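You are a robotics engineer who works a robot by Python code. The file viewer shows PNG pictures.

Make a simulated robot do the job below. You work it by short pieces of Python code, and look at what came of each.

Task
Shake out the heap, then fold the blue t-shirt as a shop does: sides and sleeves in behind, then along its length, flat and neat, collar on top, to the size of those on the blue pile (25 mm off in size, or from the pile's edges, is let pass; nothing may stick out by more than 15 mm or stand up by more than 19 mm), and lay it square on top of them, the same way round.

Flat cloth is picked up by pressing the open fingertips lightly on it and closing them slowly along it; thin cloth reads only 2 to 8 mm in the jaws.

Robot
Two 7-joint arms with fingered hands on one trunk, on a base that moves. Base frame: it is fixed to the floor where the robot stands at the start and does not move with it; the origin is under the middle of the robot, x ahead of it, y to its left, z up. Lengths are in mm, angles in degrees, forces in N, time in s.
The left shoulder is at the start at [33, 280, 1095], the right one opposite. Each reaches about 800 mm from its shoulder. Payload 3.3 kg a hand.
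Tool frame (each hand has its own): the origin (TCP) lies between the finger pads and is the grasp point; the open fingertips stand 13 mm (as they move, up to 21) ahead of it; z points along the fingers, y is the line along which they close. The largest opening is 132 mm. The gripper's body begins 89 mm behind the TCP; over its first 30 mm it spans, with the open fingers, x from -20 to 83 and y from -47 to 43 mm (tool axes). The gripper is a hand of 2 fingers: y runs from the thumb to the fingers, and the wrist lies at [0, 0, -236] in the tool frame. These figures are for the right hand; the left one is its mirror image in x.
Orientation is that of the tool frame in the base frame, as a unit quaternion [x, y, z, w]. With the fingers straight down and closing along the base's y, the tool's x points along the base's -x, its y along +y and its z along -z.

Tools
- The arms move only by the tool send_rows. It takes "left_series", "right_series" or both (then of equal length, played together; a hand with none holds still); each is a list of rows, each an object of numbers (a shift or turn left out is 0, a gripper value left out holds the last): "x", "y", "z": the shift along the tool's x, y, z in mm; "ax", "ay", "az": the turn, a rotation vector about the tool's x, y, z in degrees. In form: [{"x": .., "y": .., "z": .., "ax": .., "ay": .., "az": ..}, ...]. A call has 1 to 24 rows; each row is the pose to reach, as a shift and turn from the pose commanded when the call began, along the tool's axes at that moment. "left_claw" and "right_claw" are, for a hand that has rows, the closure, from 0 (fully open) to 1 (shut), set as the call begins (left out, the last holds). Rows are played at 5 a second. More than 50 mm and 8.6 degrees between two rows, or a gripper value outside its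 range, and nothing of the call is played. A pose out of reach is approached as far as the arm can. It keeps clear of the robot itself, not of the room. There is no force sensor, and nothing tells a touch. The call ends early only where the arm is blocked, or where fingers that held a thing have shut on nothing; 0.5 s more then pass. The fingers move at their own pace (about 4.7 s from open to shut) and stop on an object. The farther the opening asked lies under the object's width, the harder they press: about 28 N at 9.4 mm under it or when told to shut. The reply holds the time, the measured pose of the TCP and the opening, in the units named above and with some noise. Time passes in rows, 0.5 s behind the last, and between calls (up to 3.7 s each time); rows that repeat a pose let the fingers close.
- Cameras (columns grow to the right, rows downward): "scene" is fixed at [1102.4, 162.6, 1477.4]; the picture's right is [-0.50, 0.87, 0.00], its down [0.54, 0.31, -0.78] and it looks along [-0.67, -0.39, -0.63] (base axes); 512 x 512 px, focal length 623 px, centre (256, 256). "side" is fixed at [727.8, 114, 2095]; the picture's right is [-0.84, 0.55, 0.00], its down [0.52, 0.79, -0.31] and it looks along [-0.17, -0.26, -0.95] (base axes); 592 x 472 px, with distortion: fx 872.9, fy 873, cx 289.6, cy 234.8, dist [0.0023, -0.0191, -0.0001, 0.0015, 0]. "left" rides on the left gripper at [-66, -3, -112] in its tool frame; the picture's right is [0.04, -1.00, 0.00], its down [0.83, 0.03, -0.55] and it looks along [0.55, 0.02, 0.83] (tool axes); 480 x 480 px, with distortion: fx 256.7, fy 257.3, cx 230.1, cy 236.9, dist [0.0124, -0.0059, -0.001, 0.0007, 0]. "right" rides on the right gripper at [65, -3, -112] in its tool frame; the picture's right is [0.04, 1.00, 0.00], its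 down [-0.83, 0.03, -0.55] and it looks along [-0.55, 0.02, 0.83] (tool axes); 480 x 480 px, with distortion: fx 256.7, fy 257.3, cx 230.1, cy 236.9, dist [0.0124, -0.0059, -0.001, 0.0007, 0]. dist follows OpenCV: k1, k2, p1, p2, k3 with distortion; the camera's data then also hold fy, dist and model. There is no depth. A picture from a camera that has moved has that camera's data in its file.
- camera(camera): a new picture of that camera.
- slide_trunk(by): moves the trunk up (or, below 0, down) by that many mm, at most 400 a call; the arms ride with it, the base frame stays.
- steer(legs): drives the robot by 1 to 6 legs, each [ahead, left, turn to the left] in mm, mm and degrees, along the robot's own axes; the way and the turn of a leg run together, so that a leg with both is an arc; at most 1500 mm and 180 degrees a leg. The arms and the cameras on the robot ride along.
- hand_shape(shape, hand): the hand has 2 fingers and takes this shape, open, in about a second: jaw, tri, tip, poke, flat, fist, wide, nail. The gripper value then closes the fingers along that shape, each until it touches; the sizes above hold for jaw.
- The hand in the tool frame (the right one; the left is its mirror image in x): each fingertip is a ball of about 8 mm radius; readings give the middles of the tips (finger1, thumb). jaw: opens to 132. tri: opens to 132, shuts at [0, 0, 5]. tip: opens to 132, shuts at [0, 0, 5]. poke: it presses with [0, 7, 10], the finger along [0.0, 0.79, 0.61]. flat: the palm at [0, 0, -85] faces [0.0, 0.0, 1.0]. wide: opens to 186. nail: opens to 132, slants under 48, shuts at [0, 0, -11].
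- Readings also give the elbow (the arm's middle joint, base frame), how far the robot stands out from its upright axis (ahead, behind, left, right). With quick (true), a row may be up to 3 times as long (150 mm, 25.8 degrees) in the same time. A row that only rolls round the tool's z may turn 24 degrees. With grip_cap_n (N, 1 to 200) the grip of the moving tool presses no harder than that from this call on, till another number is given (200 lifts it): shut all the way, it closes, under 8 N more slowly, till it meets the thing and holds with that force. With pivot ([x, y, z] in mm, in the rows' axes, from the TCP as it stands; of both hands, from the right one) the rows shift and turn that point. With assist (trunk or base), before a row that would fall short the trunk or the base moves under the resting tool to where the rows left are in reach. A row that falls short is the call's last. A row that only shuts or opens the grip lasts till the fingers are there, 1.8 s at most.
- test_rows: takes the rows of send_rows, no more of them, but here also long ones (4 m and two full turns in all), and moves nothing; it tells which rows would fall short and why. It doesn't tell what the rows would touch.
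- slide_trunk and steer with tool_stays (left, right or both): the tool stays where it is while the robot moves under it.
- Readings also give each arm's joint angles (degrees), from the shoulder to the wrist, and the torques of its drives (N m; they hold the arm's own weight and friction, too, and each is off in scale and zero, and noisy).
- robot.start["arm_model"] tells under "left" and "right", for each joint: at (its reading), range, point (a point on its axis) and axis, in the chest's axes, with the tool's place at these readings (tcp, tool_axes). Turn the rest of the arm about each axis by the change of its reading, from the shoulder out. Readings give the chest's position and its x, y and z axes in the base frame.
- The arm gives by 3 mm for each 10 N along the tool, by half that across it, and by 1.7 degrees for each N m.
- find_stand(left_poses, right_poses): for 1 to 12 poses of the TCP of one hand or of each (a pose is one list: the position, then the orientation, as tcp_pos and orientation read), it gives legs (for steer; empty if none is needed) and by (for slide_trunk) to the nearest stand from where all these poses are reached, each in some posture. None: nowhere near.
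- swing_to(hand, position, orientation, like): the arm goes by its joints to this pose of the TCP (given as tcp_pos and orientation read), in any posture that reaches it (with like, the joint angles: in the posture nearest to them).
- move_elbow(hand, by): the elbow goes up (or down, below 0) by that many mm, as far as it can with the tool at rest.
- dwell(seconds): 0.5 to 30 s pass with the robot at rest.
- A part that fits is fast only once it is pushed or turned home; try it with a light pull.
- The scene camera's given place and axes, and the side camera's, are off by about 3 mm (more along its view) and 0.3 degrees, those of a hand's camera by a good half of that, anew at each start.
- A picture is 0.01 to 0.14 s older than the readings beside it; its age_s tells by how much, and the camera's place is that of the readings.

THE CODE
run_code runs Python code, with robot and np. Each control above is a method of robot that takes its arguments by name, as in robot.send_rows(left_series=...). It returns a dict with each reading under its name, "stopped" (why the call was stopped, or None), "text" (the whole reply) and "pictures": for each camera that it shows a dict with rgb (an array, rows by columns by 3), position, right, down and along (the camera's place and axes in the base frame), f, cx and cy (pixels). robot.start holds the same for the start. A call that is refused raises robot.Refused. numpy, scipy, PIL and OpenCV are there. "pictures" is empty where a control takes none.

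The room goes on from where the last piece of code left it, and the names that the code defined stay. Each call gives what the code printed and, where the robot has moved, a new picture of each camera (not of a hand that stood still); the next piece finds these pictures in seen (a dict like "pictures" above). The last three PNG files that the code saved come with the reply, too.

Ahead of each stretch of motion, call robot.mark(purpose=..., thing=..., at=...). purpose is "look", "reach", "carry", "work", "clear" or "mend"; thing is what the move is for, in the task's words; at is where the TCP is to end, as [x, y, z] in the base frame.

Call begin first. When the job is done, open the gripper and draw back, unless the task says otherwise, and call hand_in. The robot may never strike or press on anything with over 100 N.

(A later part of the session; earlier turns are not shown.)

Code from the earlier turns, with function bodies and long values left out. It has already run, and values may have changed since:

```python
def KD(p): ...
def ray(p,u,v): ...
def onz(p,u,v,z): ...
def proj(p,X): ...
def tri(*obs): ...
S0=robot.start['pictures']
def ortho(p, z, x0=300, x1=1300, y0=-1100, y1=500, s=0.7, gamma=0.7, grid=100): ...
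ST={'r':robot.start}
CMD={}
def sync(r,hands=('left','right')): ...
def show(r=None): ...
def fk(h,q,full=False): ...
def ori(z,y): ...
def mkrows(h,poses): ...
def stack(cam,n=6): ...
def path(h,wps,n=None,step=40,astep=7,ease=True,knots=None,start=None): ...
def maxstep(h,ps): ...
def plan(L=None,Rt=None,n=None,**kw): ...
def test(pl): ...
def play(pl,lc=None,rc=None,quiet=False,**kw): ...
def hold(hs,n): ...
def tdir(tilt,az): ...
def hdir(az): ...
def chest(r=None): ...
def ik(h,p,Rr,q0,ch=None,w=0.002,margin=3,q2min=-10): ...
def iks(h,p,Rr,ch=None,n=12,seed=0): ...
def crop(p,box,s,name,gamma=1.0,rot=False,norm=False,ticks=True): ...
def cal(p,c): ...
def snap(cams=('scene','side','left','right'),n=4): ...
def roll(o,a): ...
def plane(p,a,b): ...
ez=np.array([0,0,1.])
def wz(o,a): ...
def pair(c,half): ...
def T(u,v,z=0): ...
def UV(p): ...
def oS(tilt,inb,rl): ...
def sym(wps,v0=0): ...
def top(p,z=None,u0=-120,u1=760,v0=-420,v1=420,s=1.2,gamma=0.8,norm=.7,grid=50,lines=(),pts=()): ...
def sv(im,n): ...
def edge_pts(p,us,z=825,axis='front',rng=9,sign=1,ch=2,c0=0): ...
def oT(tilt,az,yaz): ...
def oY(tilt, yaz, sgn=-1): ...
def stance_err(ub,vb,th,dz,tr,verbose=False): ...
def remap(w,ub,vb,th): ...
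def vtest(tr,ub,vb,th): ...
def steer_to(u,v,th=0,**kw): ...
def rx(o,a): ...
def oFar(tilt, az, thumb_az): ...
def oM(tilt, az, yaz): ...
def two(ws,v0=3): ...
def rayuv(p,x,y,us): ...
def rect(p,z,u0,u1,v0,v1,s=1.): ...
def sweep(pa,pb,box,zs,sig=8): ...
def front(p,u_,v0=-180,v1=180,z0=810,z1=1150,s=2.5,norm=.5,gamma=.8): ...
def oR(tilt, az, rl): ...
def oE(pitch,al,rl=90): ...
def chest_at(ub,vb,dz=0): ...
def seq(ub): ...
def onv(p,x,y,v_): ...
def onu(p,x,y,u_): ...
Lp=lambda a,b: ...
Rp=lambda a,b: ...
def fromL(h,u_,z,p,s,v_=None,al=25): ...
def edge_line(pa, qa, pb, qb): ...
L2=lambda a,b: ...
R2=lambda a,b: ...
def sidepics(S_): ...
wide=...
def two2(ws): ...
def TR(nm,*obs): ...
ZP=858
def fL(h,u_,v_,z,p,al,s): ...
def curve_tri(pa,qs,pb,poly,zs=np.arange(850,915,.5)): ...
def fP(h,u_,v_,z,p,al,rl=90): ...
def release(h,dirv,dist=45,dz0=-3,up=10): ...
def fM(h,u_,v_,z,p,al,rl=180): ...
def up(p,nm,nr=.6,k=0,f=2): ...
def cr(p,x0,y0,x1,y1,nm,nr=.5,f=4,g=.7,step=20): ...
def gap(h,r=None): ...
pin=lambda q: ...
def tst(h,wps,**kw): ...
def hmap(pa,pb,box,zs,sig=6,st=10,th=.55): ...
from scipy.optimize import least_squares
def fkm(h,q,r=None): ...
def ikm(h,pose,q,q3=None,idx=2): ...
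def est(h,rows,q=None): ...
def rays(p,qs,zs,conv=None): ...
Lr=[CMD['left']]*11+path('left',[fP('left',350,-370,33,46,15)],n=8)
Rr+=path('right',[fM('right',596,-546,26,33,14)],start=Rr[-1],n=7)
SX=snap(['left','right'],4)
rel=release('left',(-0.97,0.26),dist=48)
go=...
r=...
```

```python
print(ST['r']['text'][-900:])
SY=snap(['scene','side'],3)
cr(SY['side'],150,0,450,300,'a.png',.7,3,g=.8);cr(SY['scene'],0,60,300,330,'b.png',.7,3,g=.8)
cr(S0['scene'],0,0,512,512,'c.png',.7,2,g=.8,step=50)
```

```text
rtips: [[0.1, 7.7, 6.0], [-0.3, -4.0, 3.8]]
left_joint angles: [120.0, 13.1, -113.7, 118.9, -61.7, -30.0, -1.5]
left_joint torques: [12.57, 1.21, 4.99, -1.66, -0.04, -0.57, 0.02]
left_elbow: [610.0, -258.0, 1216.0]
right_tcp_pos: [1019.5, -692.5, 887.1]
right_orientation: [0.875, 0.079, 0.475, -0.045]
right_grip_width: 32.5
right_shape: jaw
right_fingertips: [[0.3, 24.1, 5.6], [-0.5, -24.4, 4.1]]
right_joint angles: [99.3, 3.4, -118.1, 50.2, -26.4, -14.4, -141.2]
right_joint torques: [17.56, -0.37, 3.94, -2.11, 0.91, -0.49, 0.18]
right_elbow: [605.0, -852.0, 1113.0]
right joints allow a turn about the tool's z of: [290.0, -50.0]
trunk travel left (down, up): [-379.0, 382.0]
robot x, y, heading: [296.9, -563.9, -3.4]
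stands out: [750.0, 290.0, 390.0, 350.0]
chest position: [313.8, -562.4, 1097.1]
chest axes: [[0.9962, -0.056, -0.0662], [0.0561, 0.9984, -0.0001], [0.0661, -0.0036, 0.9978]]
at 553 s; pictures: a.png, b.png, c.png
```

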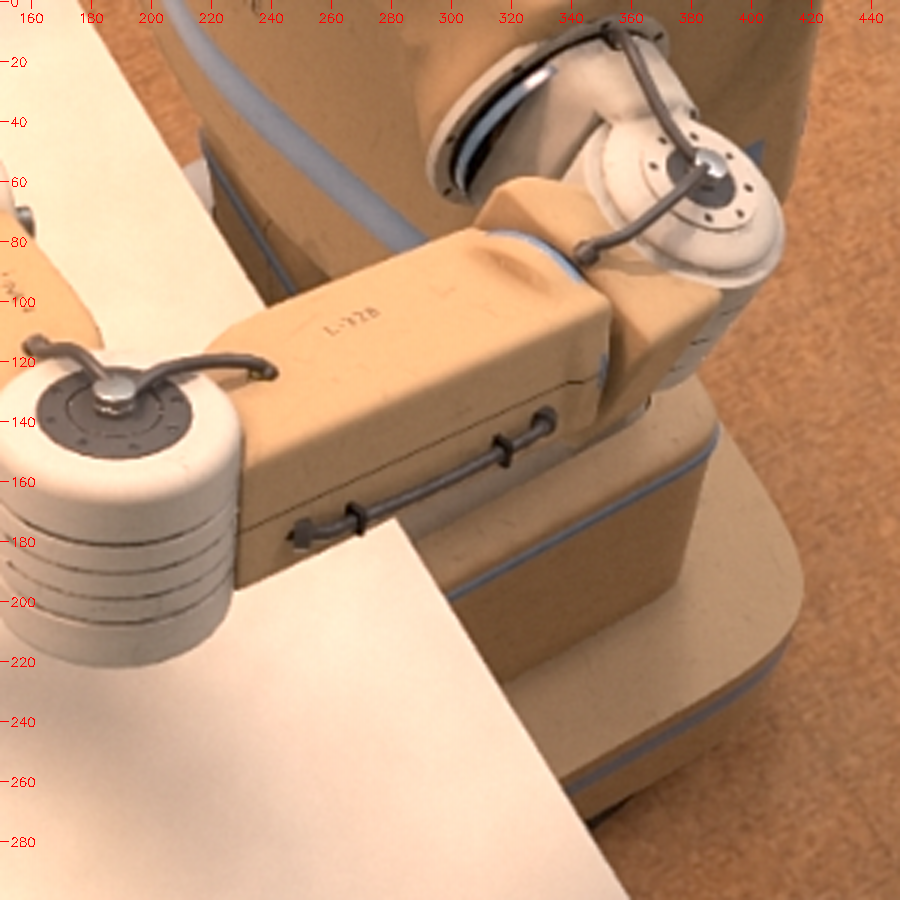

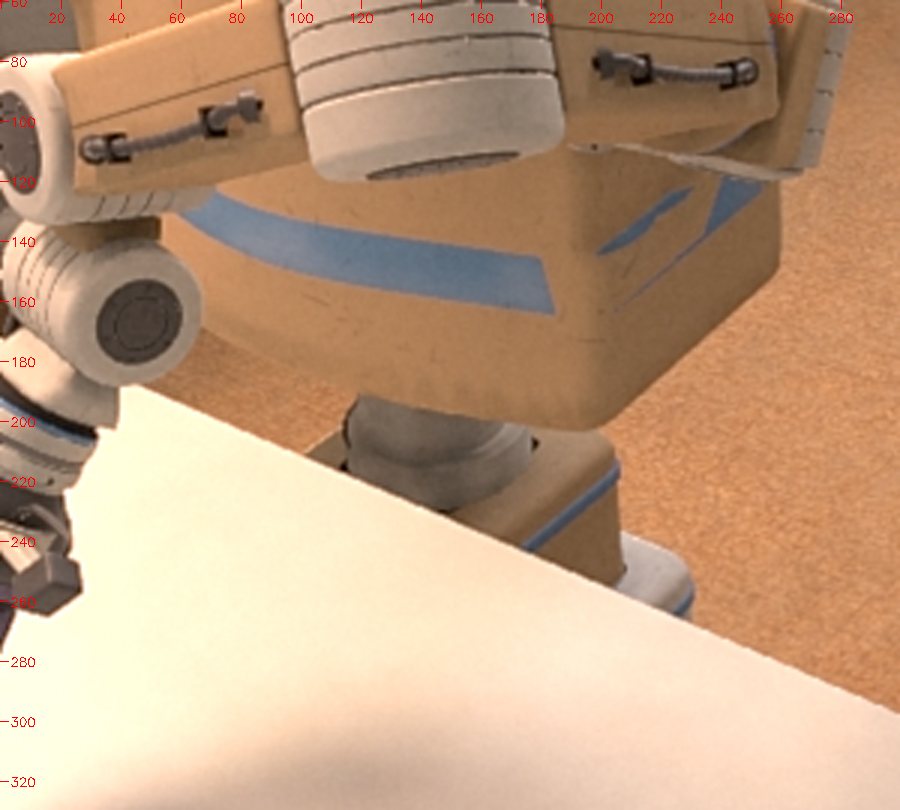

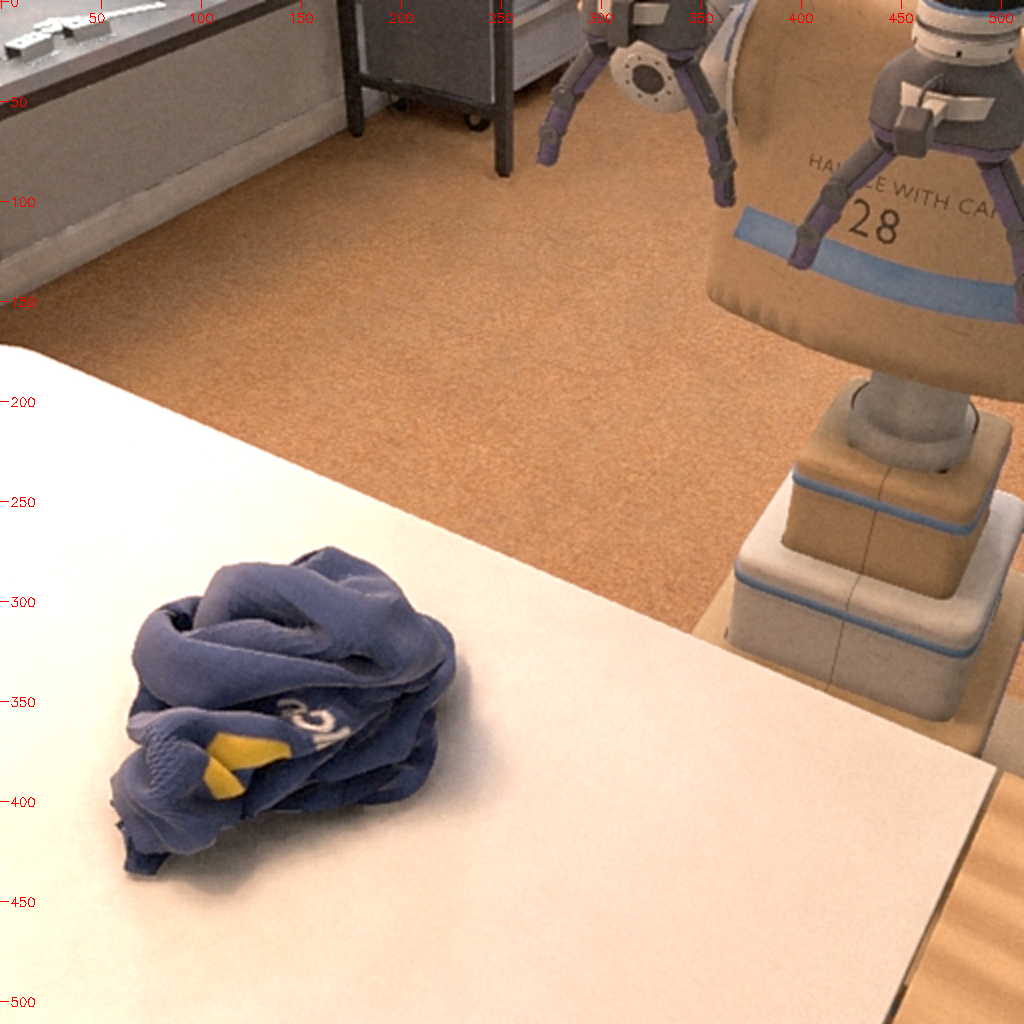

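```python
def sym(p,qL,qR):
    f=lambda x:np.r_[proj(p,np.array([[x[0],x[1],x[2]]]))[0]-qL,proj(p,np.array([[x[0],-x[1],x[2]]]))[0]-qR]
    s=least_squares(f,[100,100,700]);return s.x.round(),s.fun.round(1)
p0=S0['scene']
print('top block stripe',sym(p0,(486,265),(396,236)))
print('2nd block stripe',sym(p0,(484,326),(367,286)))
r=ST['r'];c=np.array(r['chest position']);C=np.array(r['chest axes']).T
c0=np.array(robot.start['chest position']);C0=np.array(robot.start['chest axes']).T
f=lambda x:np.r_[proj(SY['scene'],(c+C@x)[None])[0]-(198,202),proj(p0,(c0+C0@(x*[1,-1,1]))[None])[0]-(354,148)]
s=least_squares(f,[100,200,-200]);print('chest corner',s.x.round(),s.fun.round(1),UV(c+C@s.x).round())
for q in [(100,180),(130,192),(160,199)]: print(q,UV(onz(SY['scene'],*q,(c+C@s.x)[2]-3)).round())
```

```text
top block stripe (array([114.,  88., 735.]), array([ 0.1, -0.3, -0.1,  0.3]))
2nd block stripe (array([153., 119., 622.]), array([-0.2,  0.6,  0.2, -0.7]))
chest corner [  84.  205. -208.] [ 0.2 -1.4 -0.7  1.4] [ -52. -255.  884.]
(100, 180) [ -10. -444.  881.]
(130, 192) [ -11. -373.  881.]
(160, 199) [ -23. -315.  881.]
at 553 s; pictures: none, as the robot has not moved
```

```python
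rel=release('left',(-0.97,0.26),dist=48)
go=path('left',[fM('left',305,-345,90,38,12,rl=125),fM('left',430,-345,130,29,11,rl=170),fM('left',545,-352,120,25,12,rl=180)],start=rel[-1],step=40,n=16)
Rr=path('right',[fM('right',590,-548,60,34,14),fM('right',520,-565,140,44,22)],n=8);Rr+=[Rr[-1]]*16
r=test({'left':rel+go,'right':Rr});assert 'every row' in r['text']
robot.mark(purpose='mend',thing='blue t-shirt',at=[float(x) for x in go[-1][0]-ez*40])
r=play({'left':rel+go,'right':Rr},lc=0.76)
SZ0=snap(['left','right'],4)
r=robot.slide_trunk(by=-40);sync(r);show()
SZ=snap(['left','right'],4);up(SZ['left'],'a.png',.55);up(SZ['right'],'b.png',.45)
print(UV(SZ['left']['position']),UV(SZ['right']['position']))
```

```text
TEST 24 rows: every row is in reach
left fingertips at the last pose, as now bent (base frame): [[988.0, -489.0, 978.0], [983.0, -500.0, 979.0]]
right fingertips at the last pose, as now bent (base frame): [[954.0, -729.0, 998.0], [938.0, -683.0, 998.0]]
t 559.0 stopped None base [296.9, -563.9, -3.4] chest [314.2, -562.7, 1096.9] [0.9962, -0.056, -0.0666]
  left [980.6, -494.4, 980.2] z [ 0.87 -0.24 -0.42] y [ 0.27  0.96 -0.  ] w 32.2 q [117.8, 13.0, -125.0, 83.3, -28.8, -29.6, -124.1] elb [616.0, -256.0, 1201.0]
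  right [943.1, -707.7, 1001.3] z [ 0.68  0.23 -0.69] y [ 0.32 -0.95  0.  ] w 33.3 q [120.0, 14.3, -111.3, 70.2, -47.4, 0.5, -139.1] elb [573.0, -904.0, 1216.0]
  err left [ 0.1 -0.1  0.1] 0.1
  err right [ 0.  -0.  -0.2] 0.2
t 560.1 stopped None base [296.9, -563.9, -3.4] chest [318.3, -562.8, 1058.0] [0.9946, -0.0559, -0.087]
  left [979.9, -494.4, 940.3] z [ 0.87 -0.24 -0.42] y [0.27 0.96 0.  ] w 32.2 q [113.4, 17.1, -114.1, 84.2, -33.6, -33.4, -131.8] elb [626.0, -239.0, 1138.0]
  right [943.0, -706.8, 961.2] z [ 0.69  0.22 -0.69] y [ 0.31 -0.95  0.  ] w 33.3 q [119.8, 15.3, -107.7, 71.3, -49.9, -1.9, -140.3] elb [578.0, -909.0, 1172.0]
[ 467.62173698 -339.20713599 1046.2       ] [ 483.55068709 -574.87197967 1085.3       ]
at 560 s; pictures: scene, right, left, side, a.png, b.png
```

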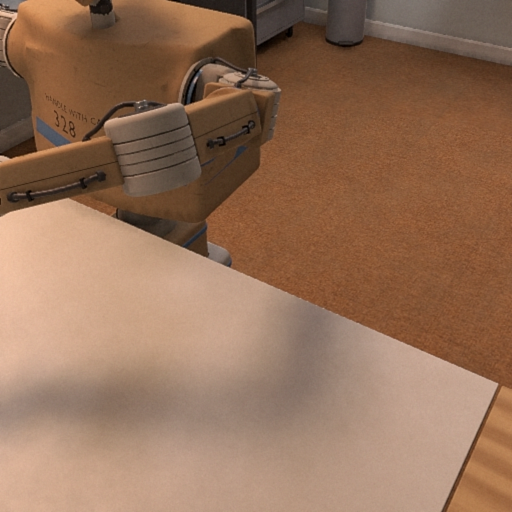

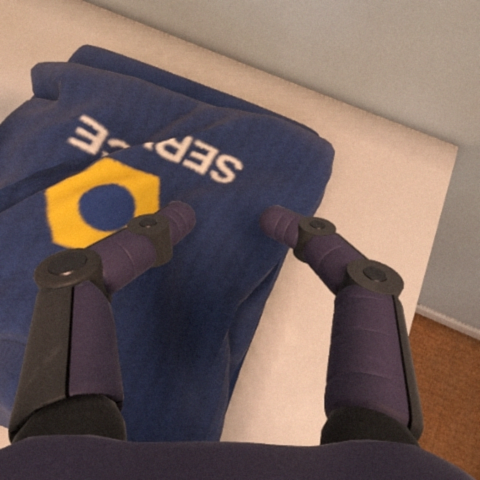

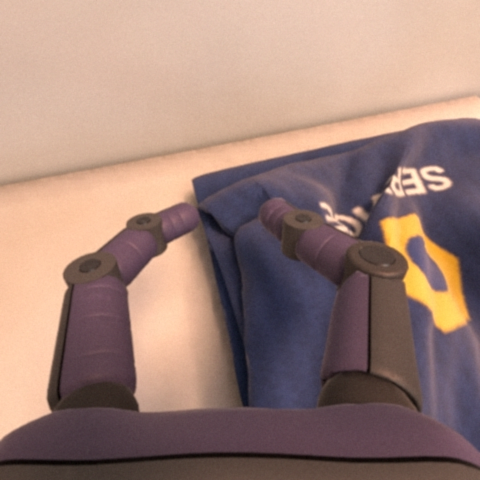

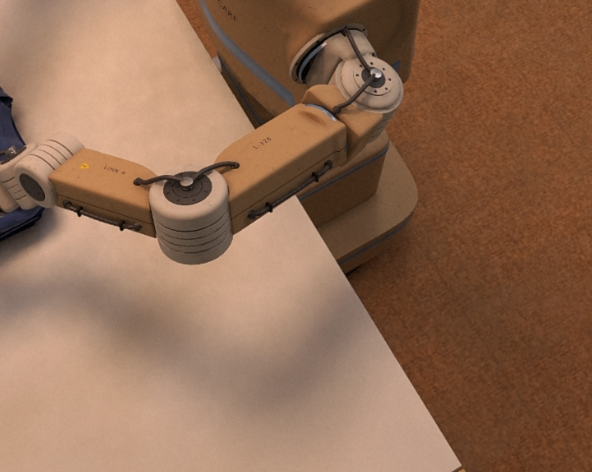

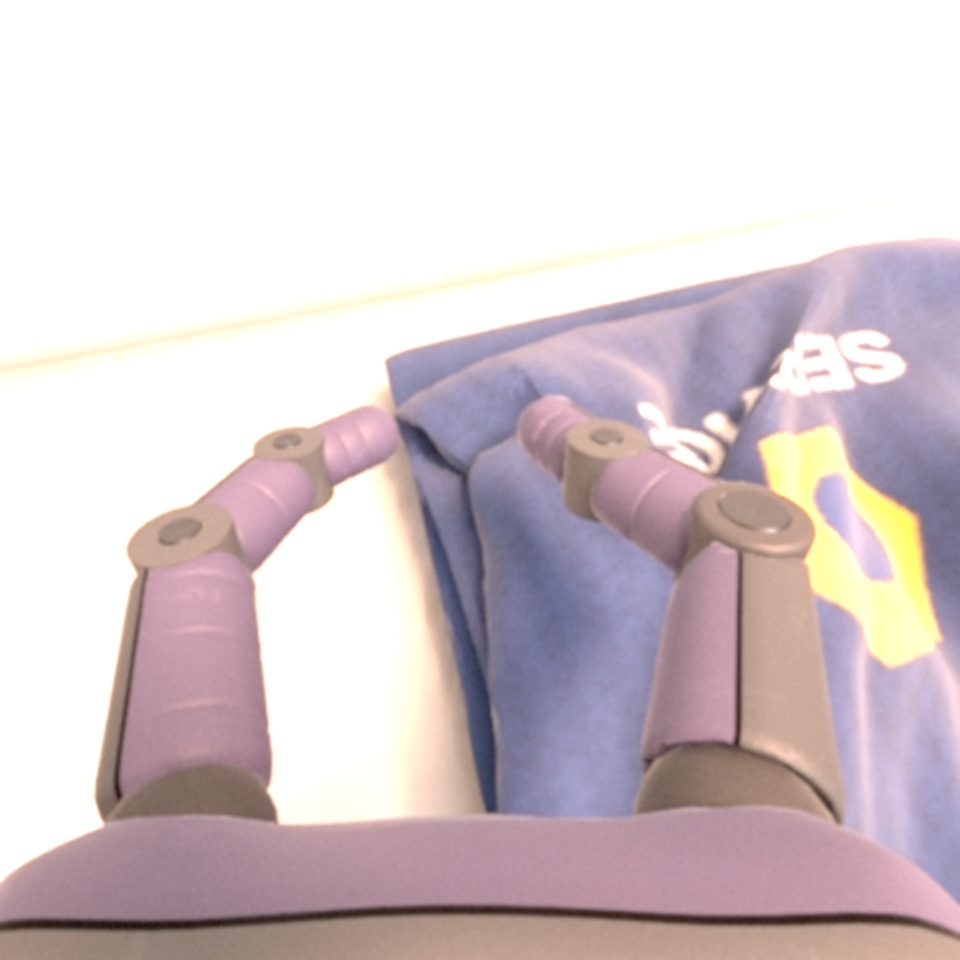

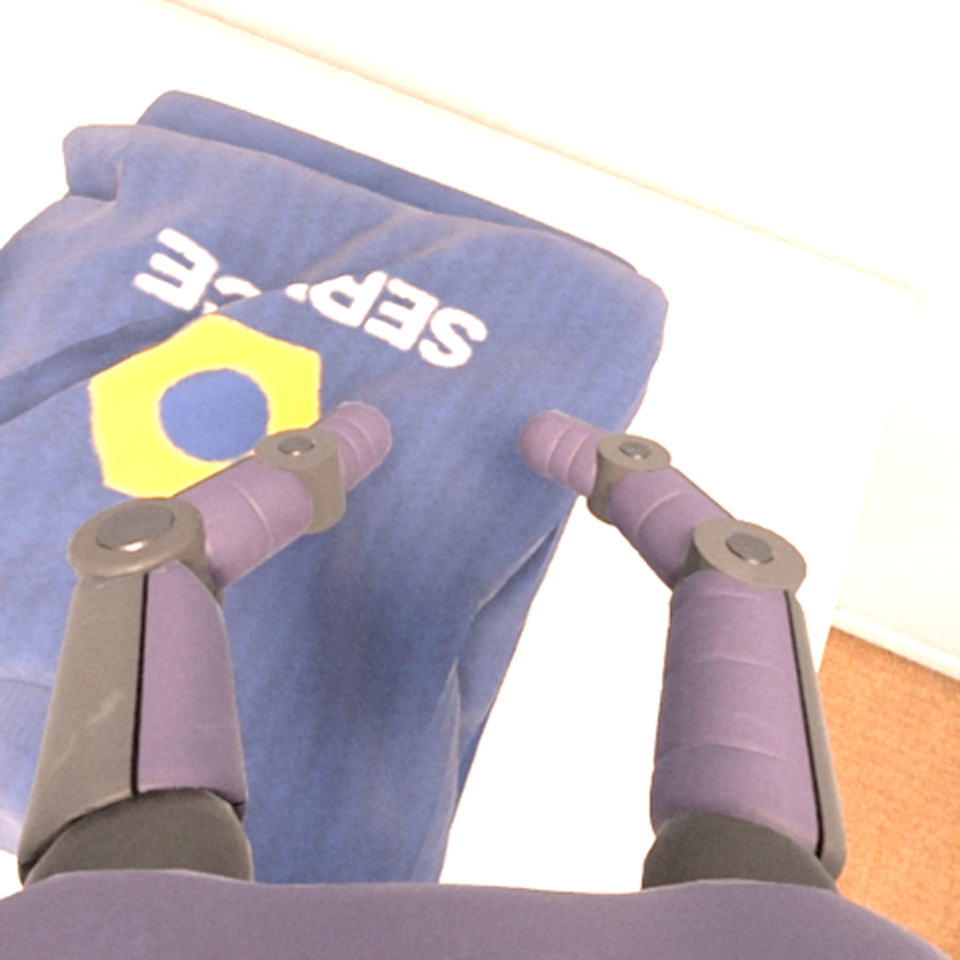

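```python
show()
print(SZ.keys())
```

```text
t 560.1 stopped None base [296.9, -563.9, -3.4] chest [318.3, -562.8, 1058.0] [0.9946, -0.0559, -0.087]
  left [979.9, -494.4, 940.3] z [ 0.87 -0.24 -0.42] y [0.27 0.96 0.  ] w 32.2 q [113.4, 17.1, -114.1, 84.2, -33.6, -33.4, -131.8] elb [626.0, -239.0, 1138.0]
  right [943.0, -706.8, 961.2] z [ 0.69  0.22 -0.69] y [ 0.31 -0.95  0.  ] w 33.3 q [119.8, 15.3, -107.7, 71.3, -49.9, -1.9, -140.3] elb [578.0, -909.0, 1172.0]
dict_keys(['left', 'right'])
at 560 s; pictures: none, as the robot has not moved
```

```python
up(SZ['left'],'a.png',.6)
up(SZ['right'],'b.png',.6)
sv(top(SZ['left'],z=ZP+28,u0=400,u1=720,v0=-600,v1=-280,s=3,norm=.6,lines=(-339,)),'c.png')
b,sc=hmap(SZ['left'],SZ0['left'],(480,690,-520,-300),list(range(-6,66,2)),sig=5)
```

```text
690  10   6   6  10  10  10  10  10  10  -6  -6  10   8  -6  -6  -6  -6  -6  -6  -6  -6  -6
680  10  10  10  -6  -6  -6  -6  -6  -6  -6  -6  -6  -6  -6  -6  -6  -6  -6  -6  -6  -6  -6
670   0   .   .  -6  -6  -6  -6  -6  -6  -6  -6  -6  -6  -6  -6  -6  -6  -6  -6  -6  -6  -6
660  64   .   .  -4  -6  -6  -6  -6  -4  -4  -4  -4  -2  -2  -2  -2  -2  -2  -2  -2  -2  -2
650   .   .   .   0  -2  -2   0   2   4   4   4   4   4   4   6   6   4   4   4   4   4   6
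640   .   .   .   4   4   6   8  12  12  12  12  12  12  12  12  12  10  10   8  -4  -6   8
630  -6  -6   .  16  14  14  16  20  20  20  20  16  20  18  16  14  14  12  12   4  16  10
620   0   .  -6  -2  18  22  24  24  26  26  28  22  26  24  22  18  16  10  16  16  20  20
610   .   .   2   8  20  22  26  28  32   .   .  32   .   .  28  22  14  14  22  22  28  28
600   .   .  14  16  22  22  30  34   .   .   .   .   .   .  38  26  18  18  28  32  30  28
590   .  -6  -6  24  22  22  22  20   .   .   .   .   .   .  52  50  28  34  34  32  28  26
580   .  -6  -6  -6  20  20  28  26  -4   .   .   .   .   .  62  58  48  38  34  30  24  22
570  -6  -6  -6  -4   0  20  18  24   .   .   .   .   .  62  64  64  64  40  34  28  24  22
560  -6   4   6  10  14  20  30  32   .  62   .   .   .   .   .  64  64  40  34  28  24  22
550  -6  16  16  20  18  22  -6   .   .   .   .   .   .   .   .  18   .   .   .  26  34  24
540  -6  32  34  32  32  30  -6  38   .   .   .   .   .   .   .   .   .   .   .   .  32  28
530  -6  46  54  50  30  16   6   .   .   .  52   .  64  58   .   .   .   .   .   .   .  18
520  -6  -6  64  64  -6   2  -6   .  32   .   .   .   .   .   .   .   .   .   .  22  16  14
510  12  24   8  14  12  12   6   .  40  24  14   .   .   .   .   .   .   .  24  18  10   6
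500  24  52  64  38  16  -6  12  64  46  24   .   .   .   .   .   .  40  32  24  14   4   0
490  -6  30  64  34   8  -6  24  22  40   8   .   .   .   .   .  64  42  30  18   6  -4  -6
    305 315 325 335 345 355 365 375 385 395 405 415 425 435 445 455 465 475 485 495 505 515
at 560 s; pictures: a.png, b.png, c.png
```

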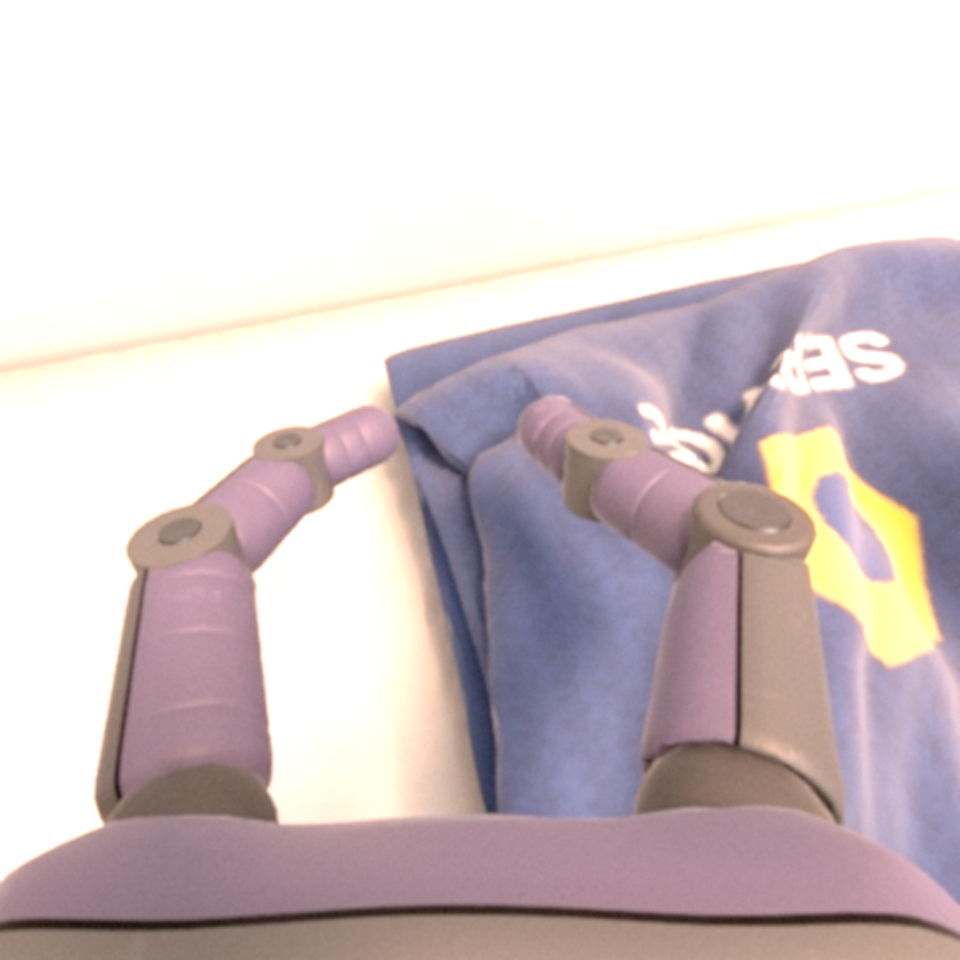

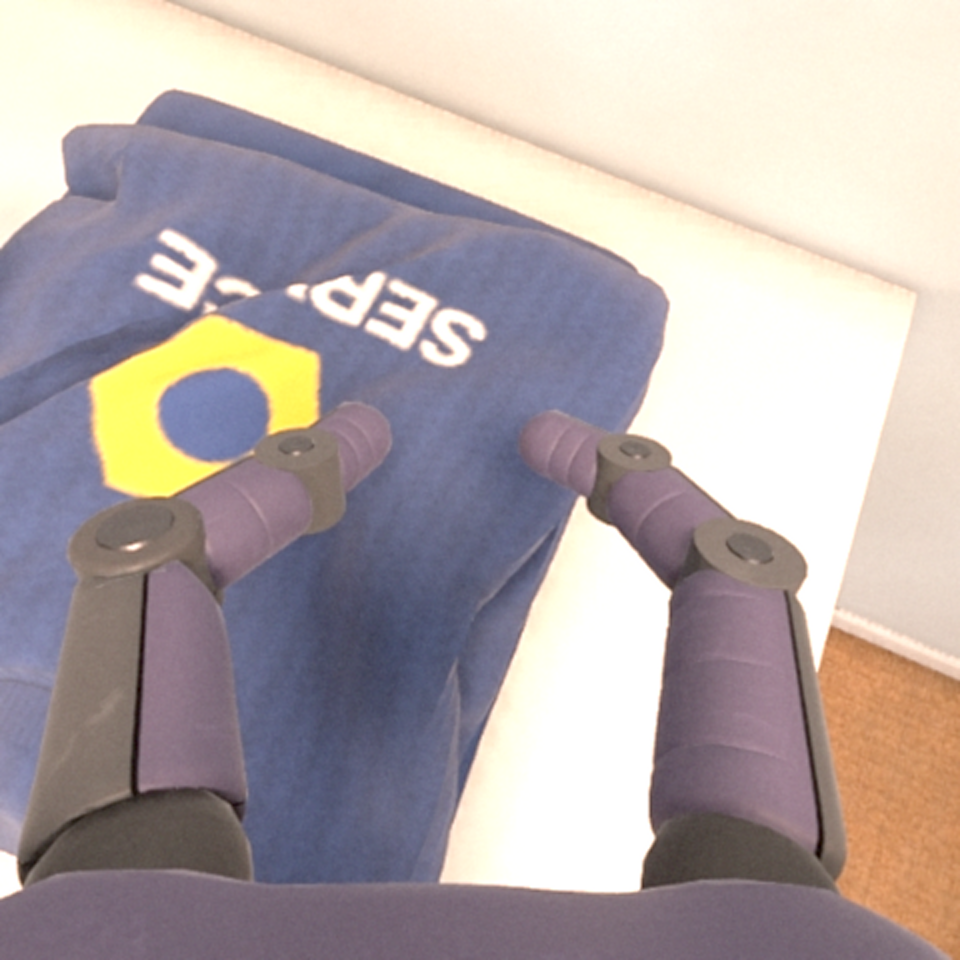

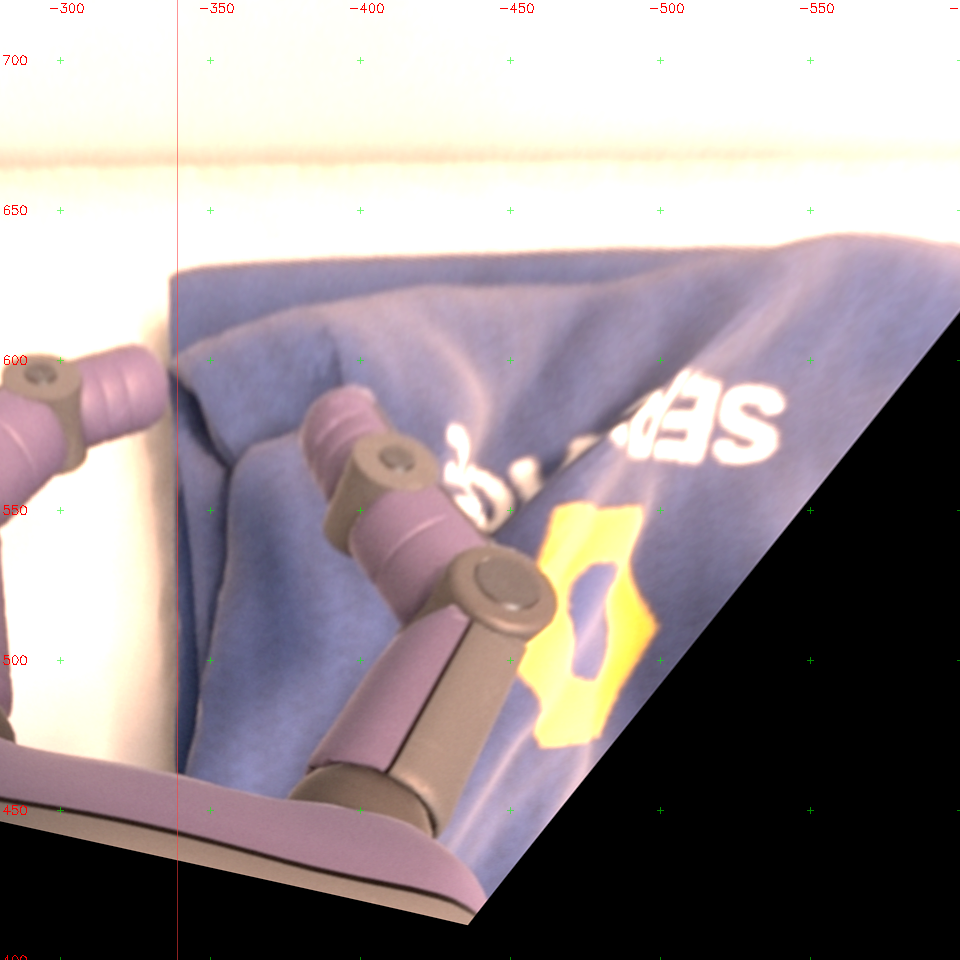

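```python
cr(SZ['left'],170,150,330,310,'a.png',nr=.55,f=6,step=10)
cr(SZ0['left'],170,180,330,340,'b.png',nr=.55,f=6,step=10)
cr(SZ['right'],0,30,160,190,'c.png',nr=.5,f=6,step=10)
```

```text
at 560 s; pictures: a.png, b.png, c.png
```

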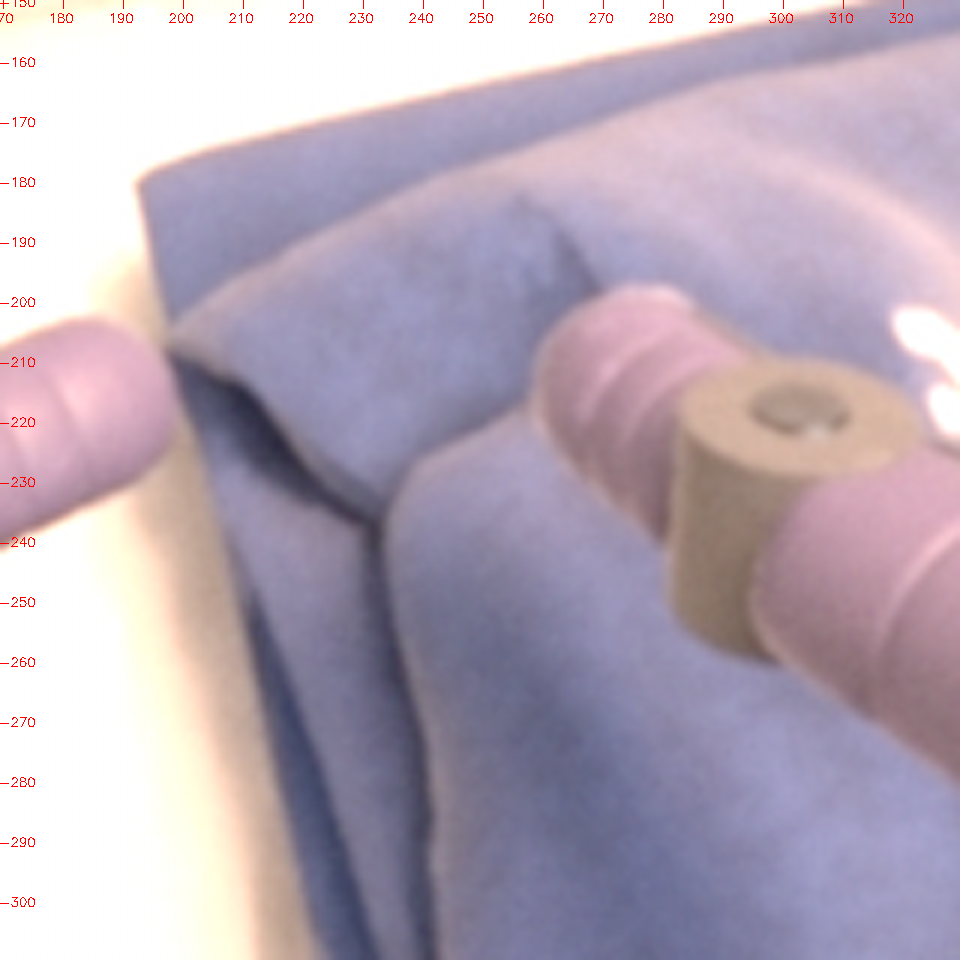

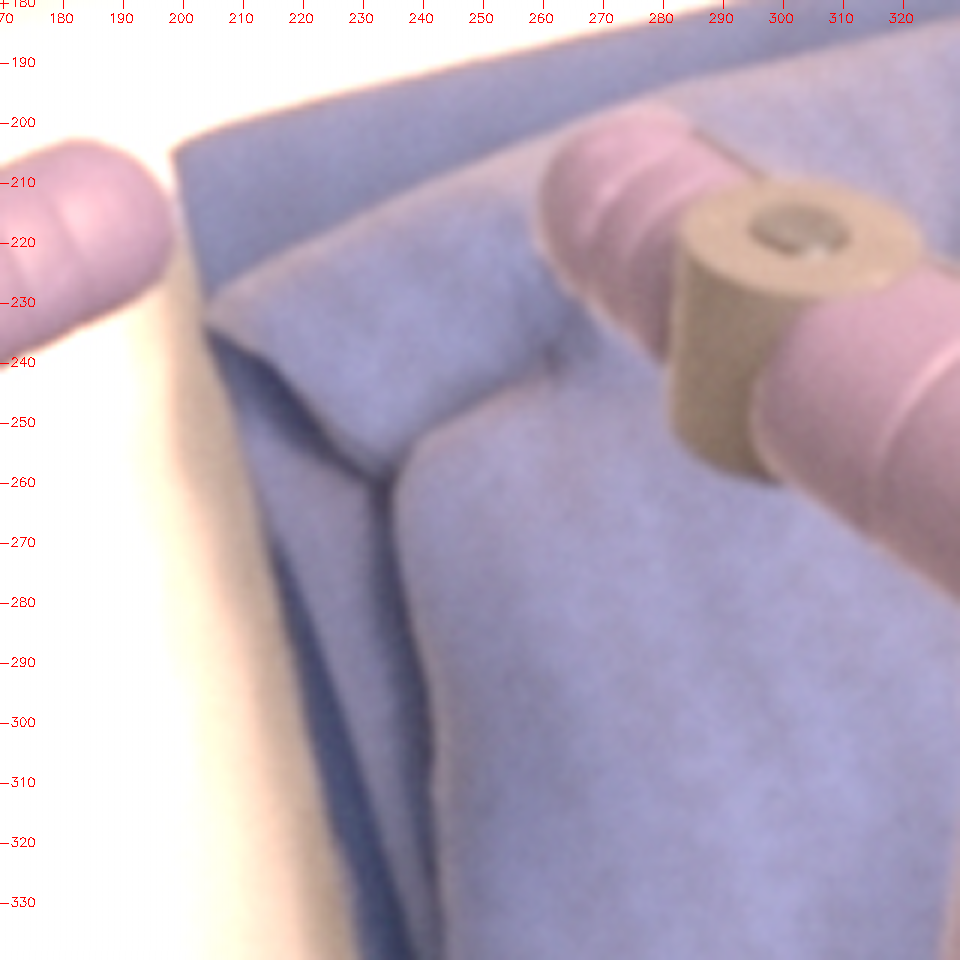

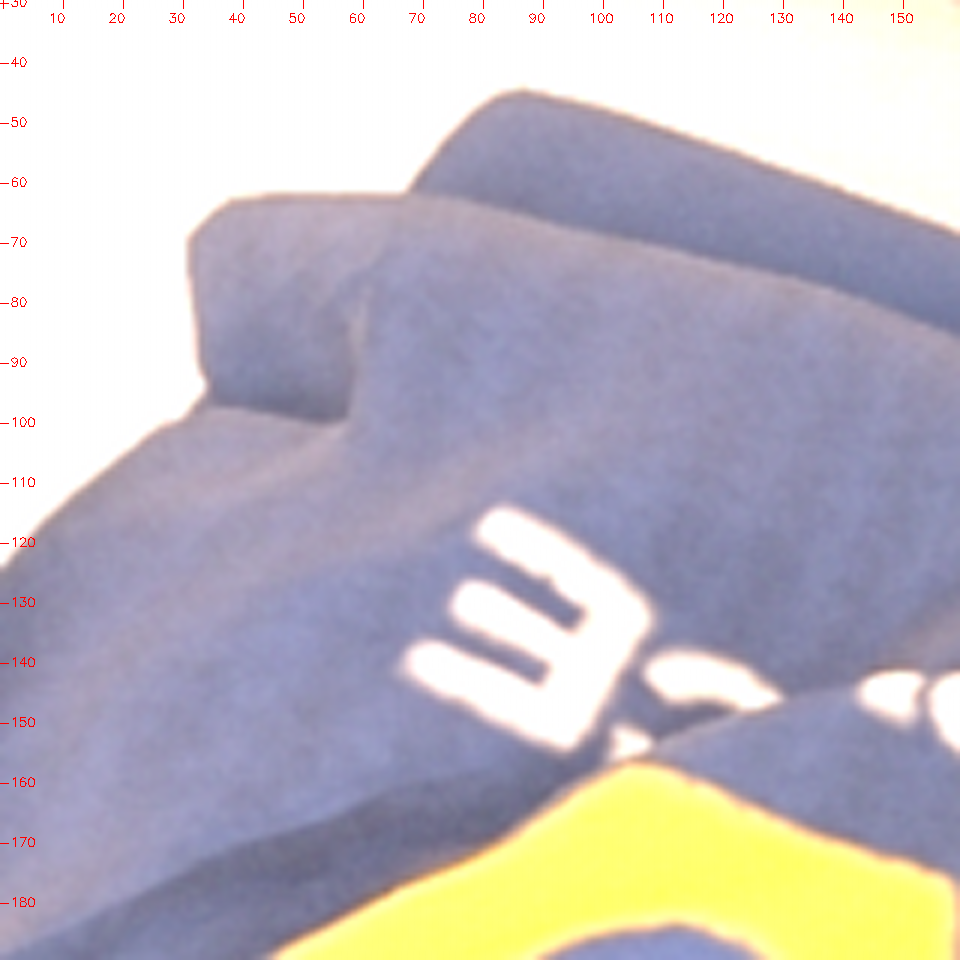

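```python
a,b_,c=SZ['left'],SZ0['left'],SZ['right']
TR('corner',(a,197.5,208),(b_,204,233.5))
TR('corner+R',(a,197.5,208),(b_,204,233.5),(c,35,64))
TR('kink',(a,210,213),(b_,214,239.5))
TR('kink+R',(a,210,213),(b_,214,239.5),(c,31,70))
TR('valley',(a,232,236),(b_,233,260))
TR('Zcorner',(a,238,228),(b_,238.5,253))
TR('Zcorner+R',(a,238,228),(b_,238.5,253),(c,35,97))
TR('Zend',(b_,262,240),(c,58,100))
TR('dent',(a,257,183),(c,62,76))
TR('pilecorner',(a,192.5,180),(b_,198.5,205),(c,86,45))
b,sc=hmap(a,c,(540,660,-470,-320),list(range(-6,66,2)),sig=5)
b,sc=hmap(c,SZ0['right'],(500,680,-640,-320),list(range(-6,66,2)),sig=6)
```

```text
corner [ 608. -336.   13.] [0.2, 0.2]
corner+R [ 601. -336.   25.] [1.3, 0.3, 1.2]
kink [ 594. -345.   22.] [0.3, 0.3]
kink+R [ 589. -345.   31.] [1.7, 0.6, 2.3]
valley [ 570. -358.   19.] [0.3, 0.3]
Zcorner [ 575. -364.   21.] [0.1, 0.1]
Zcorner+R [ 569. -362.   32.] [0.8, 0.4, 0.5]
Zend [ 574. -385.   36.] [0.7, 0.7]
dent [ 592. -383.   45.] [2.1, 2.1]
pilecorner [ 661. -337.   -5.] [1.0, 0.7, 1.6]
660  28  26  34  34  -2   0   0   0   0   2   8   8   8   4   4
650   2   2   2  36   0   0   0   2   2   2   4  10  10   4   4
640   2   2   2  40   8   2   4   4   6   4  12  14  12  12  10
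630  -2   2   .   .  18  14   8  10  14  14  16  18  14  12  12
620   .   .   .   .   .  20  22  22  26  26   .  24  22   .   .
610   .   .   .   .   .  22  32  34  36  -2   .  26   6   .   .
600   .  24   .   6   .   .   .  22   .   .   .   .  20  20   .
590  24  24  22   .   .   .   .   .   .   .   .   .   .  18   .
580   4  22  20  52  50  32   .   .  44   .   .   .   .   .   .
570   8  52  52  52   .  30   .   .   .  46   .   .  36  34  34
560   .  52  50  50  26   .   .  62   .  46   .   .  38  32   .
550   .  36   .   2   .   .   .  28   .   .   .   .   .   .   .
    325 335 345 355 365 375 385 395 405 415 425 435 445 455 465
680  -6  -6  -6  -6  -6  -4  -6  -6  -6  -6  -6  -6  -6  -6  -6  -6  -6  -6  -6  -6  -6  -6  -4  -4  -2  -2  -2  -2   2  28  22  34
670  -4  -4  -6  -4  -4  -4  -6  -6  -6  -6  -6  -6  -6  -6  -6  -6  -6  -6  -4  -4  -4  -2  -2  -2   0   0   0   0  10  12   8  34
660  -2  -2  -4  -4  -4  -2  -2  -2  -2  -2  -2  -2  -2   0   0   0   0   0   0   2   4   4   4   2   2   4   2   4  16  22  16   6
650   0   0   0   2   4   4   6   6   6   6   6   6   6   6   6   6   6   6   8   8  10  12  10  10  10   8   8   8  20  26  24  14
640   6   2   4   8  12  12  14  14  14  14  14  12  10  12  14  12  12  12  14  14  16  18  18   0  16  16  14  14  22  26  26  20
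630  18  22   8  12  16  20  20  20  20  22  20  18  14  14  16  16  16  16  18  22  22  24  18  14  16  16  18  22  26  26  28  26
620  24  28  32  14  18  24  26  24  24  24  24  22  20  18  18  20  22  22  24  28   6   8  28  26  26  26  26  30  30  30  30  30
610  28  28  30  34  20  24  28  28  28  28  28  28  22  20  20  24  26  28  30  24  22  22  20  16  34  32  34  38  32  32  32  44
600  28  30  30  30  34   .  34  36  36  36  32  26  24  24  26  28  32  36  34  30  26  24  24  24  24  36  36  44  36  36  44  64
590  24  26  30  32  36  32  36  40  42  40  32  30  26  28  32  34  36  36  30  28  26  24  26  26  28  42  48  56  46  46  64   .
580  16  20  28  36  26  32  36  38  42  42  42  38  28  34  38  38  38  34  28  26  24  24  24  26  32  64  64  64  60  64   .   .
570   .  18  22  20  26  32  36  38  42  44  44  28  28  34  40  40  38  30  26  24  24  24  24  26  40   .   .   .   .   .   .   .
560   .   .   .  26  28  32  38  40  44  44  42  30  30  34  38  42  34  30  28  26  24  24  24  28  50   .   .   .   .   .   .   .
550   .   .   .   .   .   .  42  36  42  44  40  34  34  34  36  34  36  40  42  40  34  30  30  34  62   .   .   .   .   .   .   .
540   .   .   .   .   .   .   .  36  42  44  42  40  40  38  40  38  44  52  60   .   .  50  32  34  24   0   .  -6  -6  -6   .   .
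530   .   .   .   .   .   .   .  36  44  44  44  44  44  44  42  46  56  64   .   .   .  -6   6  28  38  24  22   8   0  -6  -6   .
520   .   .   .   .   .   .   .  34  42  46  48  48  48  44  44  50  62   .   .   .   .  -6  10  26  20  64  42  24  16   6  -6  -6
510   .   .   .   .   .   .   .   .  42  48  50  50  50  46  46  52  64   .   .   .   .   .  14  26  24  20  44  28  20  16   8  -6
    325 335 345 355 365 375 385 395 405 415 425 435 445 455 465 475 485 495 505 515 525 535 545 555 565 575 585 595 605 615 625 635
at 560 s; pictures: none, as the robot has not moved
```

```python
for u_,v_,z,p,al in [(594,-368,23,36,12),(594,-368,23,32,12),(594,-368,23,40,12),(650,-358,28,24,12),(650,-358,28,20,12),(655,-358,28,20,12),(660,-358,28,18,14),(660,-358,28,22,14),(655,-358,28,26,14),(665,-358,28,16,14)]:
    pl=plan(L=[fM('left',u_,v_,z,p,al)],n=6)
    r=test(pl)
    print((u_,v_,z,p,al),'every row' in r['text'],r['text'][:200] if 'every row' not in r['text'] else '')
```

```text
TEST 6 rows: every row is in reach
left fingertips at the last pose, as now bent (base frame): [[1040.0, -492.0, 881.0], [1026.0, -538.0, 882.0]]
(594, -368, 23, 36, 12) True 
TEST 6 rows: every row is in reach
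left fingertips at the last pose, as now bent (base frame): [[1040.0, -492.0, 881.0], [1026.0, -538.0, 882.0]]
(594, -368, 23, 32, 12) True 
TEST 6 rows: every row is in reach
left fingertips at the last pose, as now bent (base frame): [[1040.0, -492.0, 881.0], [1026.0, -538.0, 882.0]]
(594, -368, 23, 40, 12) True 
TEST 6 rows: every row is in reach
left fingertips at the last pose, as now bent (base frame): [[1096.0, -485.0, 886.0], [1083.0, -531.0, 887.0]]
(650, -358, 28, 24, 12) True 
TEST 6 rows: every row is in reach
left fingertips at the last pose, as now bent (base frame): [[1096.0, -485.0, 887.0], [1083.0, -531.0, 887.0]]
(650, -358, 28, 20, 12) True 
TEST 6 rows: every row is in reach
left fingertips at the last pose, as now bent (base frame): [[1101.0, -486.0, 887.0], [1088.0, -532.0, 887.0]]
(655, -358, 28, 20, 12) True 
TEST 6 rows: every row is in reach
left fingertips at the last pose, as now bent (base frame): [[1107.0, -486.0, 887.0], [1092.0, -532.0, 887.0]]
(660, -358, 28, 18, 14) True 
TEST 6 rows: every row is in reach
left fingertips at the last pose, as now bent (base frame): [[1107.0, -486.0, 887.0], [1092.0, -532.0, 887.0]]
(660, -358, 28, 22, 14) True 
TEST 6 rows: left hand would fall short: row 6 (row 6: the arm is stretched; short by 4.0 mm and 0.0 degrees; the last pose is in reach with the trunk moved by -50.0 mm; with assist the robot looks for a place from which the rows are in reach)
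left fingertips at the last pose, as now bent (base frame): [[1102.0, -486.0, 887.0], [1087.0, -531.0, 887.0]]
(655, -358, 28, 26, 14) False left hand would fall short: row 6 (row 6: the arm is stretched; short by 4.0 mm and 0.0 degrees; the last pose is in reach with the trunk moved by -50.0 mm; with assist the robot looks for a place fro
TEST 6 rows: every row is in reach
left fingertips at the last pose, as now bent (base frame): [[1112.0, -486.0, 887.0], [1097.0, -532.0, 887.0]]
(665, -358, 28, 16, 14) True
at 560 s; pictures: scene, side
```

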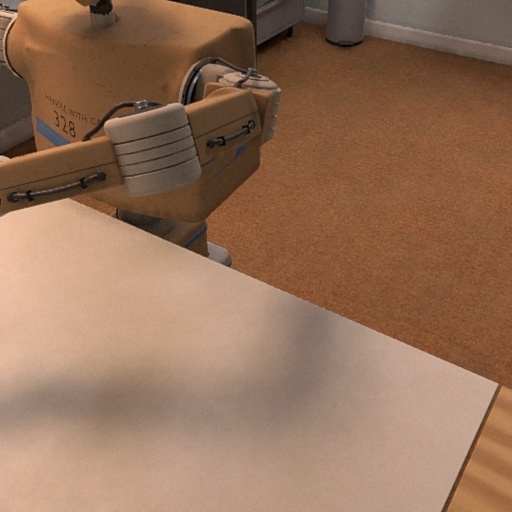

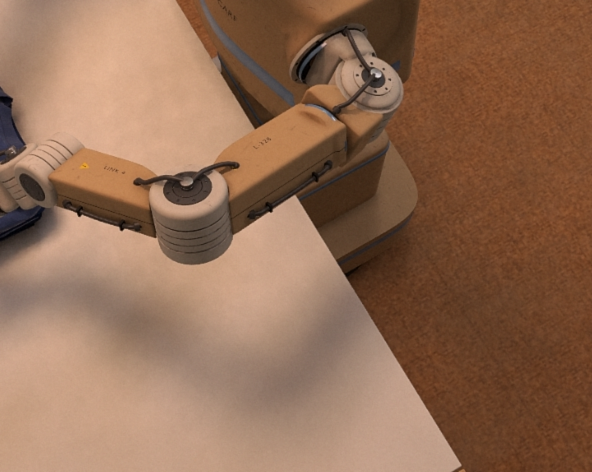

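```python
P0=fM('left',594,-372,24,36,12)
robot.mark(purpose='mend',thing='blue t-shirt, far-left corner of the fold',at=P0[0].round().tolist())
pl=plan(L=[fM('left',592,-370,55,36,12),P0],n=7)
r=play(pl)
S=snap(('left','right'),4)
cr(S['left'],140,120,340,320,'a.png',nr=.55,f=5,step=10)
cr(S['right'],0,20,200,220,'b.png',nr=.5,f=5,step=10)
```

```text
t 562.7 stopped None base [296.9, -563.9, -3.4] chest [318.6, -563.2, 1057.9] [0.9946, -0.0559, -0.0874]
  left [1028.8, -517.3, 885.1] z [ 0.78 -0.22 -0.58] y [0.27 0.96 0.  ] w 29.6 q [105.4, 1.5, -115.1, 48.8, -35.4, -10.8, -139.4] elb [636.0, -318.0, 1100.0]
  right [943.4, -706.7, 961.0] z [ 0.68  0.23 -0.69] y [ 0.31 -0.95  0.  ] w 33.3 q [119.8, 15.2, -107.8, 71.2, -49.9, -1.8, -140.3] elb [579.0, -908.0, 1172.0]
  err left [0.2 0.2 0.2] 0.3
at 563 s; pictures: scene, left, side, a.png, b.png
```

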